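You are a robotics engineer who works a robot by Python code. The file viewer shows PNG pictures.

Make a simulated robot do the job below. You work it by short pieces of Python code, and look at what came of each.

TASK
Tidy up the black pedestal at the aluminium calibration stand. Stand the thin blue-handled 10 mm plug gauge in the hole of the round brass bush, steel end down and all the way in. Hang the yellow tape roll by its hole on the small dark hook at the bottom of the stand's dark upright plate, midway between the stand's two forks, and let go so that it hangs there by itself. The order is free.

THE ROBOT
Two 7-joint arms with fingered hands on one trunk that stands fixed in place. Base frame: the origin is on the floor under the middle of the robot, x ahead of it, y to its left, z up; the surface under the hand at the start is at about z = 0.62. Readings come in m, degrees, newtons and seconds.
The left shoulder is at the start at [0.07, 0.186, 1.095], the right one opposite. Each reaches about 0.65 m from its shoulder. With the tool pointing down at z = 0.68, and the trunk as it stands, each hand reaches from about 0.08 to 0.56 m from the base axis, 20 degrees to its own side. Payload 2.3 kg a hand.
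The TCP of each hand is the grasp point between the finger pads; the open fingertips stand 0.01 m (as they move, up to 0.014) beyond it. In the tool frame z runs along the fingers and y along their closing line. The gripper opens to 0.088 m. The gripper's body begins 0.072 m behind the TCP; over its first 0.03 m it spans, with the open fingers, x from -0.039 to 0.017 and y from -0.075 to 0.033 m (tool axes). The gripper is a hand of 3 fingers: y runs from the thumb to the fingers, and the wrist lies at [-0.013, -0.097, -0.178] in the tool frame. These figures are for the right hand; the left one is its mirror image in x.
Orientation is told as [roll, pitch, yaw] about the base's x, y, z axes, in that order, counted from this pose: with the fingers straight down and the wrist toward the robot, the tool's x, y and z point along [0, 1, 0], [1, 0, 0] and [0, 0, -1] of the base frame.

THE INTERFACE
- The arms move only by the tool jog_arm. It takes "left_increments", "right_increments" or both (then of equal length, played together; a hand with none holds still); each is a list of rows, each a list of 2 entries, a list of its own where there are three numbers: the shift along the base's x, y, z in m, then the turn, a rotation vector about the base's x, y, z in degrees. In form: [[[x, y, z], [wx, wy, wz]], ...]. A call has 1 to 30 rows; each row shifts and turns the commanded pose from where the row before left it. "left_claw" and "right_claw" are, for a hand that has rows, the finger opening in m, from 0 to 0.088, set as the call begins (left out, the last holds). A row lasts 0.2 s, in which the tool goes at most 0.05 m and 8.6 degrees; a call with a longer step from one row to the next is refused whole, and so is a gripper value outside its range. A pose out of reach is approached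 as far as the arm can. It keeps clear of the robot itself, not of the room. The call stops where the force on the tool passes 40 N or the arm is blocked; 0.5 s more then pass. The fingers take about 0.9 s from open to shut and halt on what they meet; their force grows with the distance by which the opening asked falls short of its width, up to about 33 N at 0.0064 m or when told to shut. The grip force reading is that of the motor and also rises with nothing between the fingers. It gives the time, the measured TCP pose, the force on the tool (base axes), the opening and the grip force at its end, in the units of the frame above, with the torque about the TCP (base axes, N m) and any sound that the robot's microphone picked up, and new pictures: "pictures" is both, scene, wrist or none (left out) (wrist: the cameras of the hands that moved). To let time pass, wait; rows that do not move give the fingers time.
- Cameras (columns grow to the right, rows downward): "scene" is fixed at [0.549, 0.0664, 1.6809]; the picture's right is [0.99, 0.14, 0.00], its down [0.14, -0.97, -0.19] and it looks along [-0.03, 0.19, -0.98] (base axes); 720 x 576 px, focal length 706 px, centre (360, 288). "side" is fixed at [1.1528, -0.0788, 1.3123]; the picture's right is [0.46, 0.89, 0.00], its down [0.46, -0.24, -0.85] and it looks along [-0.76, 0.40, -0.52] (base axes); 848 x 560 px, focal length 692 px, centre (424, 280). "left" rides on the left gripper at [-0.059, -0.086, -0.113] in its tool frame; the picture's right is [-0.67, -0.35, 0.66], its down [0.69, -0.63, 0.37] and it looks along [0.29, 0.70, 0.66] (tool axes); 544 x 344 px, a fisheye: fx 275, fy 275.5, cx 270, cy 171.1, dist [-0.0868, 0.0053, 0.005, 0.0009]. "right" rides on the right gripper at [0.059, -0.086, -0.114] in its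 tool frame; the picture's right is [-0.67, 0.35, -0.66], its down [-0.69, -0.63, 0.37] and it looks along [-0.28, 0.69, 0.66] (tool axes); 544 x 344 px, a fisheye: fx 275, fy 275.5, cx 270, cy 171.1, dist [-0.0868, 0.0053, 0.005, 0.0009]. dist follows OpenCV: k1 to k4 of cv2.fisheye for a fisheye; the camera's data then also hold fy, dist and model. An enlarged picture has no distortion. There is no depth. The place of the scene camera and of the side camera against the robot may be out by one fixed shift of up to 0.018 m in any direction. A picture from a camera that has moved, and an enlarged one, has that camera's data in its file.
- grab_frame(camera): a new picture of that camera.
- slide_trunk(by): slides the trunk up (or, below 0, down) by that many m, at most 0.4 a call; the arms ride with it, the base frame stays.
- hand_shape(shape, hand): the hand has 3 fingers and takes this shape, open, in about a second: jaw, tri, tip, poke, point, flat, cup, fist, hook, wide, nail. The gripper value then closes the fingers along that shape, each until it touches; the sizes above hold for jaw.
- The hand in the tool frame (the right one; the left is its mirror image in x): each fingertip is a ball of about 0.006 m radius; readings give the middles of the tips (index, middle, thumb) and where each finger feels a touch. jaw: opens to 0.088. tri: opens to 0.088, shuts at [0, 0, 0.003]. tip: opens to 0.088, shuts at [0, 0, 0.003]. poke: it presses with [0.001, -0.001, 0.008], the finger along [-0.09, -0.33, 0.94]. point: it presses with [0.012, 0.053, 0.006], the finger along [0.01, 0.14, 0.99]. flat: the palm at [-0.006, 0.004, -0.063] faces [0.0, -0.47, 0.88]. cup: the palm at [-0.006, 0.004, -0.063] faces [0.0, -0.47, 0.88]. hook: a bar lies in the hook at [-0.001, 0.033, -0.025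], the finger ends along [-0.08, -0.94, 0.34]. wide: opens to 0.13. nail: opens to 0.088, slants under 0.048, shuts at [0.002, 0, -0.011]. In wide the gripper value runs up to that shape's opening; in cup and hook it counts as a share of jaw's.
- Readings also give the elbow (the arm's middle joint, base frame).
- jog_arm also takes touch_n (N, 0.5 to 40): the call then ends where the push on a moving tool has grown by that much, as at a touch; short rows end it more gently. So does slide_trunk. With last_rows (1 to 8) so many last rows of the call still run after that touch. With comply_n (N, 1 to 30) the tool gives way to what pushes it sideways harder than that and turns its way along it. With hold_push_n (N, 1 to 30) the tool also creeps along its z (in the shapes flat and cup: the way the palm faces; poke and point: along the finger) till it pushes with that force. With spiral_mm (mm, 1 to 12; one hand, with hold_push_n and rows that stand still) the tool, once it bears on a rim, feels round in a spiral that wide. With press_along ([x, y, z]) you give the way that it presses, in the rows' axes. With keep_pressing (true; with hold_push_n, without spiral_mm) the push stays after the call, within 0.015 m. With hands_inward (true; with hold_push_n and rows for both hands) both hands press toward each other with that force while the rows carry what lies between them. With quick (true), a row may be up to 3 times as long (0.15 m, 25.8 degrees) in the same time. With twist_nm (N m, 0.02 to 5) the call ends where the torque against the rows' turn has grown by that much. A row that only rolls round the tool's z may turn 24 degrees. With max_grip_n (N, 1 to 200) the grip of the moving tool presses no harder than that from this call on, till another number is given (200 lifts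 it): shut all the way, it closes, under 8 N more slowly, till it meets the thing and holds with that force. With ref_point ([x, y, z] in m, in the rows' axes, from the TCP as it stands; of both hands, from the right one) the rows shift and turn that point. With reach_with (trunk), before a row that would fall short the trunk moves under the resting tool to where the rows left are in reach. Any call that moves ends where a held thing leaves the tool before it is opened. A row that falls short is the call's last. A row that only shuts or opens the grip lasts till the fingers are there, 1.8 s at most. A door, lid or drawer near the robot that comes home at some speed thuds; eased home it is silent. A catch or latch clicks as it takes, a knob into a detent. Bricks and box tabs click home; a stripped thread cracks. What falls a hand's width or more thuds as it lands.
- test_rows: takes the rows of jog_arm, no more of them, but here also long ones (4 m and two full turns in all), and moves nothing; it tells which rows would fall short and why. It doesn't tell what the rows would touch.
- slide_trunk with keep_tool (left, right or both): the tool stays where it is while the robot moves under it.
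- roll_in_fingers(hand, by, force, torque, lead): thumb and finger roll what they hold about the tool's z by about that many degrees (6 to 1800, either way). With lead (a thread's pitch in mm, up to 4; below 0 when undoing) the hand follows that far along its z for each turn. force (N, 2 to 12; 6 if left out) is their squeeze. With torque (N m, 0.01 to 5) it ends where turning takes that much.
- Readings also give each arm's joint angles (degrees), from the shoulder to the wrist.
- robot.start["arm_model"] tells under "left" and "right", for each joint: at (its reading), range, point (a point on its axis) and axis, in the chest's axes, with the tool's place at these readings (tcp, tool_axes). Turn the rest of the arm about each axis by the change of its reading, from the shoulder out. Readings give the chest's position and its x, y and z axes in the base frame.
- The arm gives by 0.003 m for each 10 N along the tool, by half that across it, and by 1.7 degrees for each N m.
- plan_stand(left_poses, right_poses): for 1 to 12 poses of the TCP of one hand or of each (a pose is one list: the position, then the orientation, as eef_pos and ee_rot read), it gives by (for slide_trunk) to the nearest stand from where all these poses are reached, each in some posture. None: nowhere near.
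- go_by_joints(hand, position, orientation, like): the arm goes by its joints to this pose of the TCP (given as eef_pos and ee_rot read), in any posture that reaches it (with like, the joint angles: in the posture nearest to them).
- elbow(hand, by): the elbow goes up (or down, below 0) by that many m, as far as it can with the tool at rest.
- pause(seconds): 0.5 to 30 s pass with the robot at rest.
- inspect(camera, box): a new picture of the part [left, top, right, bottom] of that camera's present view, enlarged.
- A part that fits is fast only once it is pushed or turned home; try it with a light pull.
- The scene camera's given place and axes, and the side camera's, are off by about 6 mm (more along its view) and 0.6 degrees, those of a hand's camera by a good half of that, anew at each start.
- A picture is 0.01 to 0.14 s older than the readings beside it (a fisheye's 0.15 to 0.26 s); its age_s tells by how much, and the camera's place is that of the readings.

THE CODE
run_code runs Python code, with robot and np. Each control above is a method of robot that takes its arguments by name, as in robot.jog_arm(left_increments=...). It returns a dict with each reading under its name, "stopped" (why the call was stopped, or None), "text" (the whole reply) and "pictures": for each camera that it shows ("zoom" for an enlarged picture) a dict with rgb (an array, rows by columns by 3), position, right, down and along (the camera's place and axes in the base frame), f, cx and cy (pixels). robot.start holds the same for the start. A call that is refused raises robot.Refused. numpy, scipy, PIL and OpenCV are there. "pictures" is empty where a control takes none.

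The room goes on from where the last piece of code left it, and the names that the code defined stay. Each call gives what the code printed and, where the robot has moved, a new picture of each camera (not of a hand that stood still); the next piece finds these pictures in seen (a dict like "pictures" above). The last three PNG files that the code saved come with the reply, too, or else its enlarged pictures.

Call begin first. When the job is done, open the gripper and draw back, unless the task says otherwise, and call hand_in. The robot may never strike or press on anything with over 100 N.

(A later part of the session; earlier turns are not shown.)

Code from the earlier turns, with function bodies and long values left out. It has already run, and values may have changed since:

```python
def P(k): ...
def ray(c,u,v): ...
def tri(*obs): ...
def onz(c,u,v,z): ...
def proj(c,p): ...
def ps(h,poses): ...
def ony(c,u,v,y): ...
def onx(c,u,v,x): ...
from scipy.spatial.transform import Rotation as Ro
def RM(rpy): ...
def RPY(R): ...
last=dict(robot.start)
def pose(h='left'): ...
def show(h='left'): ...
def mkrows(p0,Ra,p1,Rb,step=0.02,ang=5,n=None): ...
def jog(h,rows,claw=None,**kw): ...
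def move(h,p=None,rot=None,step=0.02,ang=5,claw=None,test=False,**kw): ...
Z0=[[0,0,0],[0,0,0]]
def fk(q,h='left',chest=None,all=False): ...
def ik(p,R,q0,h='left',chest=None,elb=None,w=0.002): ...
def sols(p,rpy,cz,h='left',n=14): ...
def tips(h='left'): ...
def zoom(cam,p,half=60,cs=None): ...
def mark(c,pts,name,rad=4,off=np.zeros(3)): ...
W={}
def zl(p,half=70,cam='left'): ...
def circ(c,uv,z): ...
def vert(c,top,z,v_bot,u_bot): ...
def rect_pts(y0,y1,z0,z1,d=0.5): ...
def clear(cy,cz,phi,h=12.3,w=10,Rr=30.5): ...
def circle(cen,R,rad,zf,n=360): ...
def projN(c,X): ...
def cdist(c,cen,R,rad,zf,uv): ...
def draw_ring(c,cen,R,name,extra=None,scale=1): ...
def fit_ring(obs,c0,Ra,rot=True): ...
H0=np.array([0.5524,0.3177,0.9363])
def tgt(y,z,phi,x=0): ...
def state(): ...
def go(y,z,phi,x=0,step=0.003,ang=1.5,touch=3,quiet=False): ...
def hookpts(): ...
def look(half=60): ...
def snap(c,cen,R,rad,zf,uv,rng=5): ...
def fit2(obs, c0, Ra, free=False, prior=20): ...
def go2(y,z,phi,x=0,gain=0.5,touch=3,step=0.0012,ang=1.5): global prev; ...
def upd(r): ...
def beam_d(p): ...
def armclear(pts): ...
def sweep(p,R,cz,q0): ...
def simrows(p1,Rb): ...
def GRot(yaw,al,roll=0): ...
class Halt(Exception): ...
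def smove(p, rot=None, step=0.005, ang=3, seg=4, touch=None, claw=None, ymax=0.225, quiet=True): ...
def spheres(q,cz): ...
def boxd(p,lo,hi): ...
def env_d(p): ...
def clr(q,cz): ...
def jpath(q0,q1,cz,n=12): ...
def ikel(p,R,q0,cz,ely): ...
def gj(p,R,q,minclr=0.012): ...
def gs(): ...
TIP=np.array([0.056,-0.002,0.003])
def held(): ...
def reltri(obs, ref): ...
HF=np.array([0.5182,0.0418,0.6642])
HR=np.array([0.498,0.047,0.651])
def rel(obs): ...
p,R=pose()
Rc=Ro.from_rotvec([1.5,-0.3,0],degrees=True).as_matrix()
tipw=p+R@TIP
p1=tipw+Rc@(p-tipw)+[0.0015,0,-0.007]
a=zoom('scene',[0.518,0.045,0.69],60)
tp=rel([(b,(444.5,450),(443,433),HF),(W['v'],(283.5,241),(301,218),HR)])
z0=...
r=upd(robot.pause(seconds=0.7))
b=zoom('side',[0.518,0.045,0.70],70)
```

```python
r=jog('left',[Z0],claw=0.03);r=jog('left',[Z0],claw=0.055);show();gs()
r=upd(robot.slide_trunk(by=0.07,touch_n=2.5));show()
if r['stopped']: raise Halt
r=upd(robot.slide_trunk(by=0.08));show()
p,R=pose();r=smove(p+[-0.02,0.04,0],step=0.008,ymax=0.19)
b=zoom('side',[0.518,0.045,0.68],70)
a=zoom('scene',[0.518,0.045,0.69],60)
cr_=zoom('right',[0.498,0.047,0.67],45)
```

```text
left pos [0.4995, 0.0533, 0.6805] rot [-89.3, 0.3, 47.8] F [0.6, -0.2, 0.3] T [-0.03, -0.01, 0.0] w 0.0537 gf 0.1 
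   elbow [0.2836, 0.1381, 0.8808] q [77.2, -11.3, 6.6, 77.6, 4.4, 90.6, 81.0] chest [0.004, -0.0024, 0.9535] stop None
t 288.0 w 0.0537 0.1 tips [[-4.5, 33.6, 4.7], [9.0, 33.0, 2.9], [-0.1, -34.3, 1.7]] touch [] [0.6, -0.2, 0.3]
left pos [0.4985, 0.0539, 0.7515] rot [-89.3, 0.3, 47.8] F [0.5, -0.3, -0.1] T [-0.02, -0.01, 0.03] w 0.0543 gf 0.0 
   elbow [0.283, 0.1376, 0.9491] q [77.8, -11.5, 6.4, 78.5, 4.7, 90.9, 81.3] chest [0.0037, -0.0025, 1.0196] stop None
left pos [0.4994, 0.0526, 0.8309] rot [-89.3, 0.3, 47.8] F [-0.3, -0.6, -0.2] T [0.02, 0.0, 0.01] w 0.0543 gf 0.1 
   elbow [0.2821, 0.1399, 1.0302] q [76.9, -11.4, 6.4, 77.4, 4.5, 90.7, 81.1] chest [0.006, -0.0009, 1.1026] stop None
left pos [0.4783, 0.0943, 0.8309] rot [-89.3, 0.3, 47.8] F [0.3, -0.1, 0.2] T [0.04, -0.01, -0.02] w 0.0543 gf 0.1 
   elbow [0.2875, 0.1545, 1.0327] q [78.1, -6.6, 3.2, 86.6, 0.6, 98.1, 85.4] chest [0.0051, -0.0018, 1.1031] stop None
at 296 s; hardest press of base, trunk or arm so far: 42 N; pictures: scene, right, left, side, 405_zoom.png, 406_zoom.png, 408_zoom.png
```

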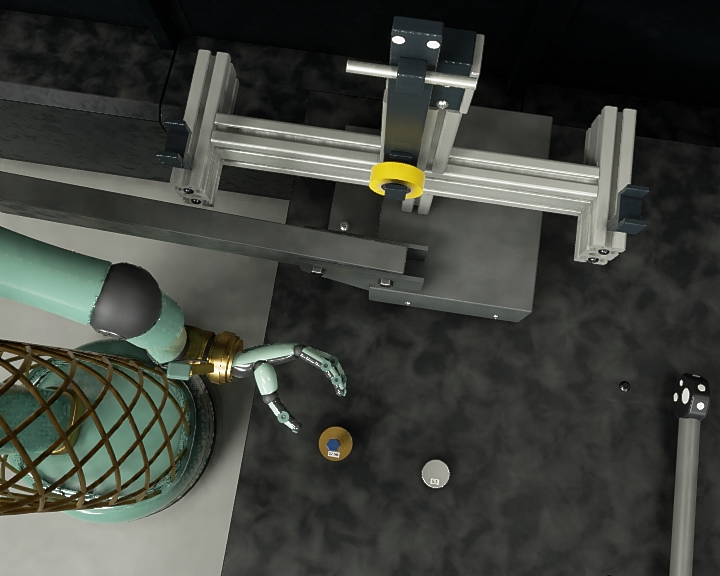

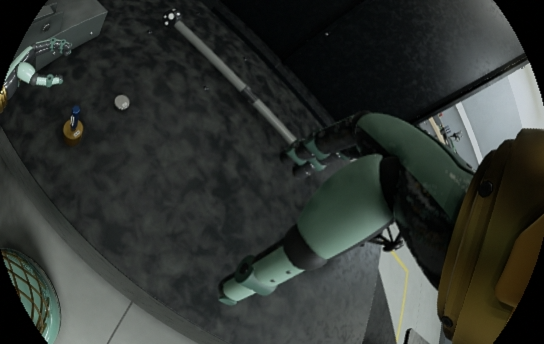

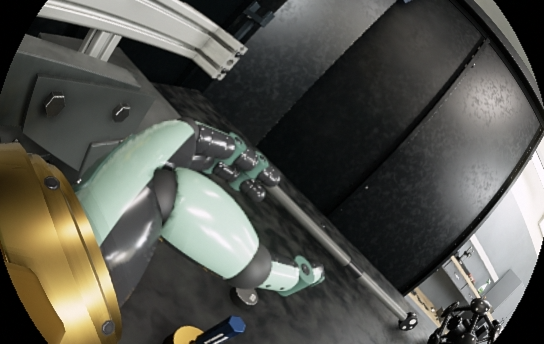

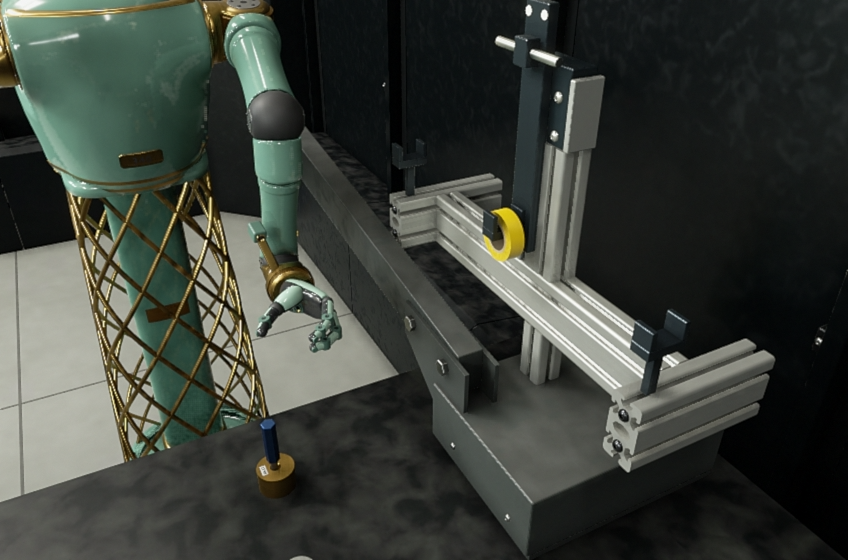

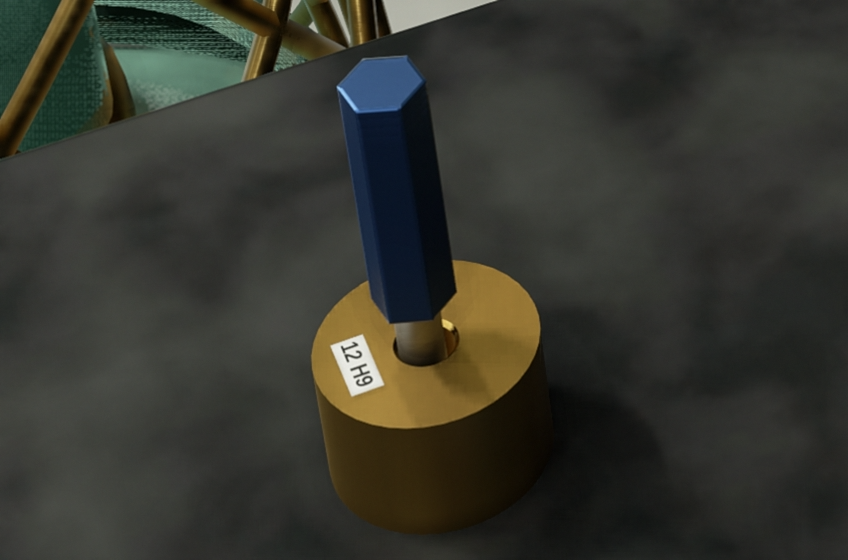

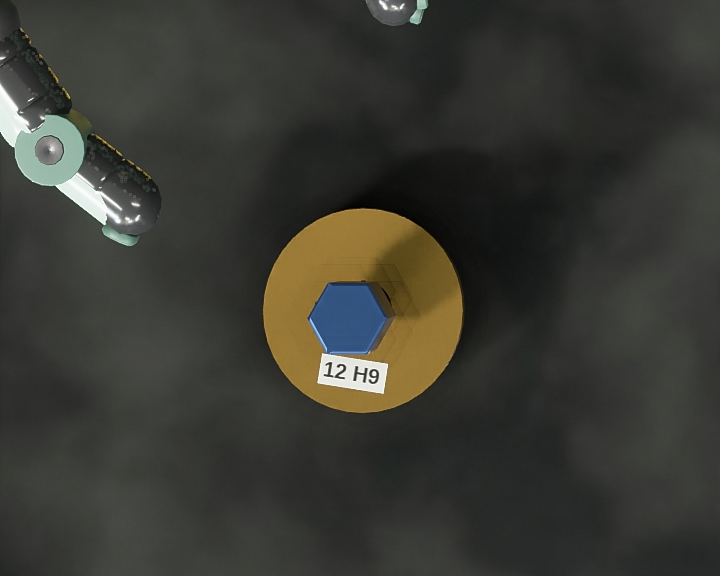

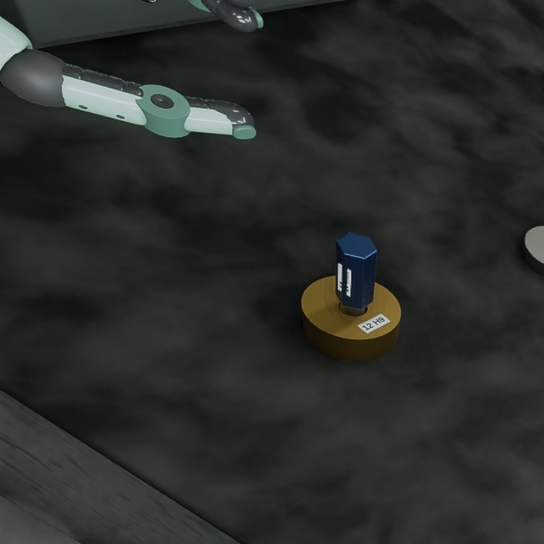

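```python
t_=rel([(b,(426,343),(381.5,84),HF),(a,(363,310.5),(348,318),HF)]);print('top above bush',t_,'depth mm',97.0-t_[2])
r=upd(robot.pause(seconds=5))
b2=zoom('side',[0.518,0.045,0.68],70)
b3=zoom('side',H0+[0,0.01,0.0],71)
a3=robot.inspect(camera='scene',box=[290,400,470,520])
```

```text
top above bush [-0.9 -0.4 71.4] depth mm 25.599999999999994
at 301 s; hardest press of base, trunk or arm so far: 42 N; pictures: scene, side, 411_zoom.png, 412_zoom.png, 413_zoom.png
```

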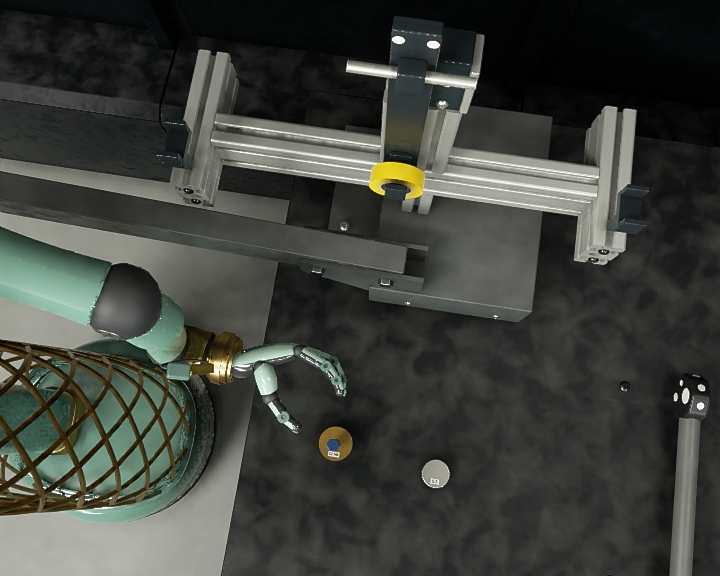

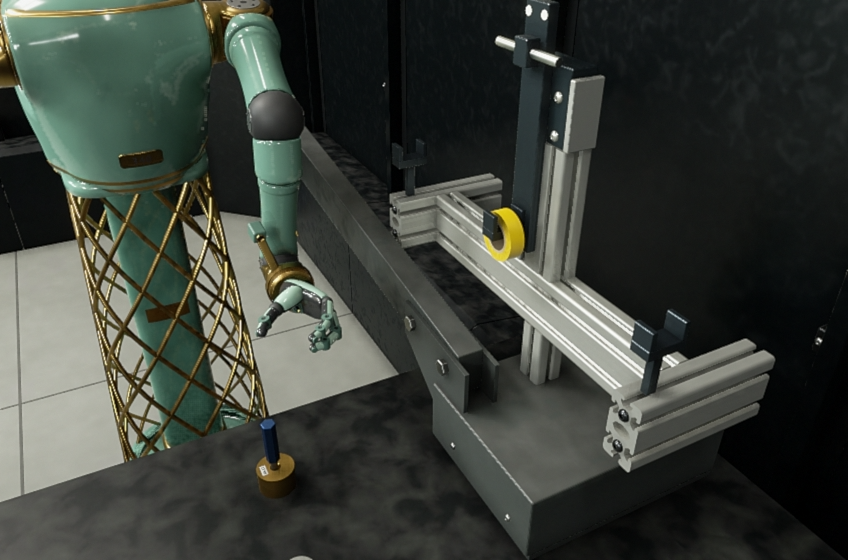

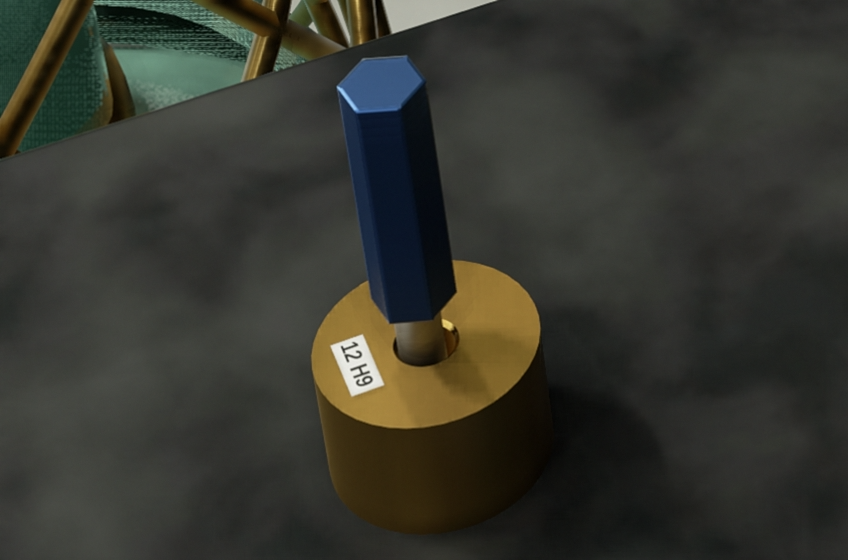

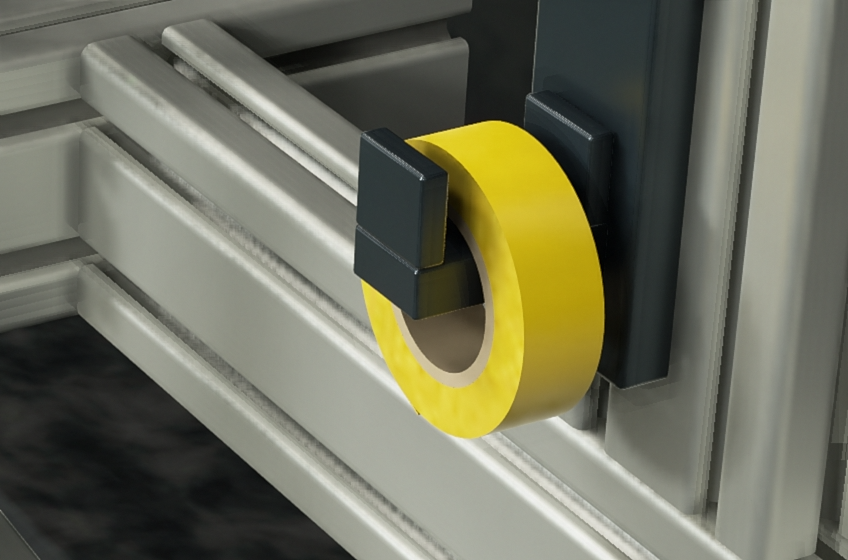

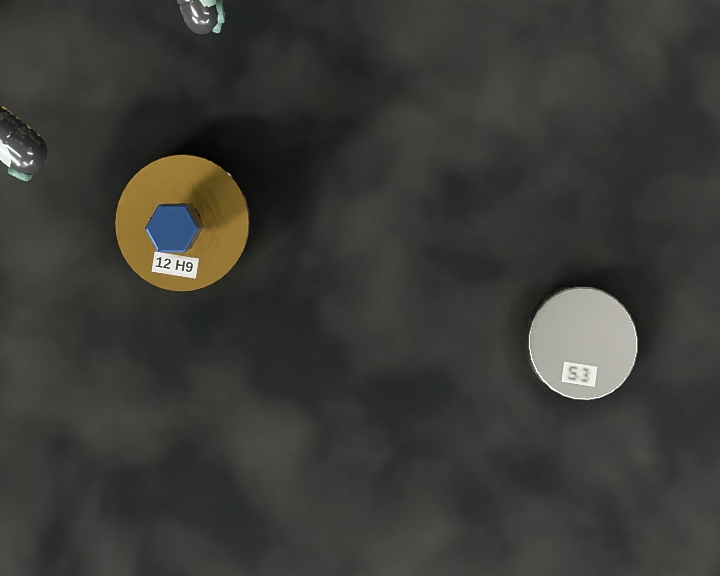

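```python
r=jog('left',[Z0],claw=0.088);show()
```

```text
left pos [0.4784, 0.0939, 0.8308] rot [-89.3, 0.3, 47.8] F [0.1, -0.5, -0.3] T [-0.02, -0.02, -0.02] w 0.0881 gf 0.1 
   elbow [0.2875, 0.1545, 1.0327] q [78.1, -6.6, 3.2, 86.6, 0.6, 98.1, 85.4] chest [0.0052, -0.0021, 1.1031] stop None
at 302 s; hardest press of base, trunk or arm so far: 42 N; pictures: scene, left, side
```

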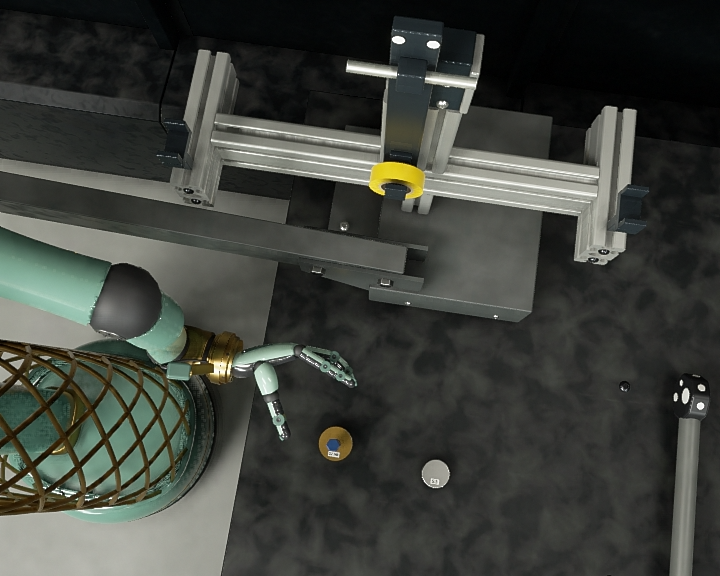

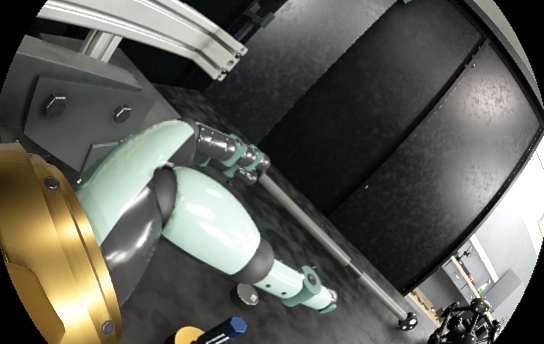

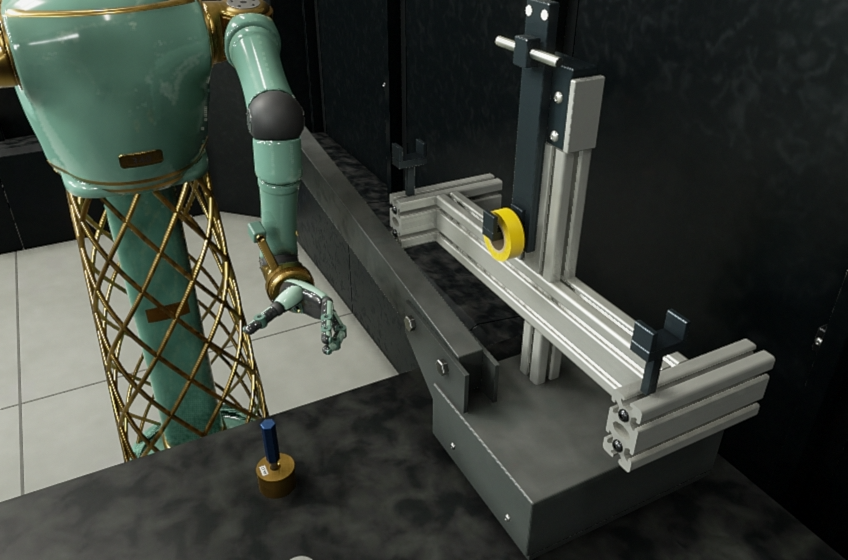

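Request:
hand_in()

```text
Handed in.
```

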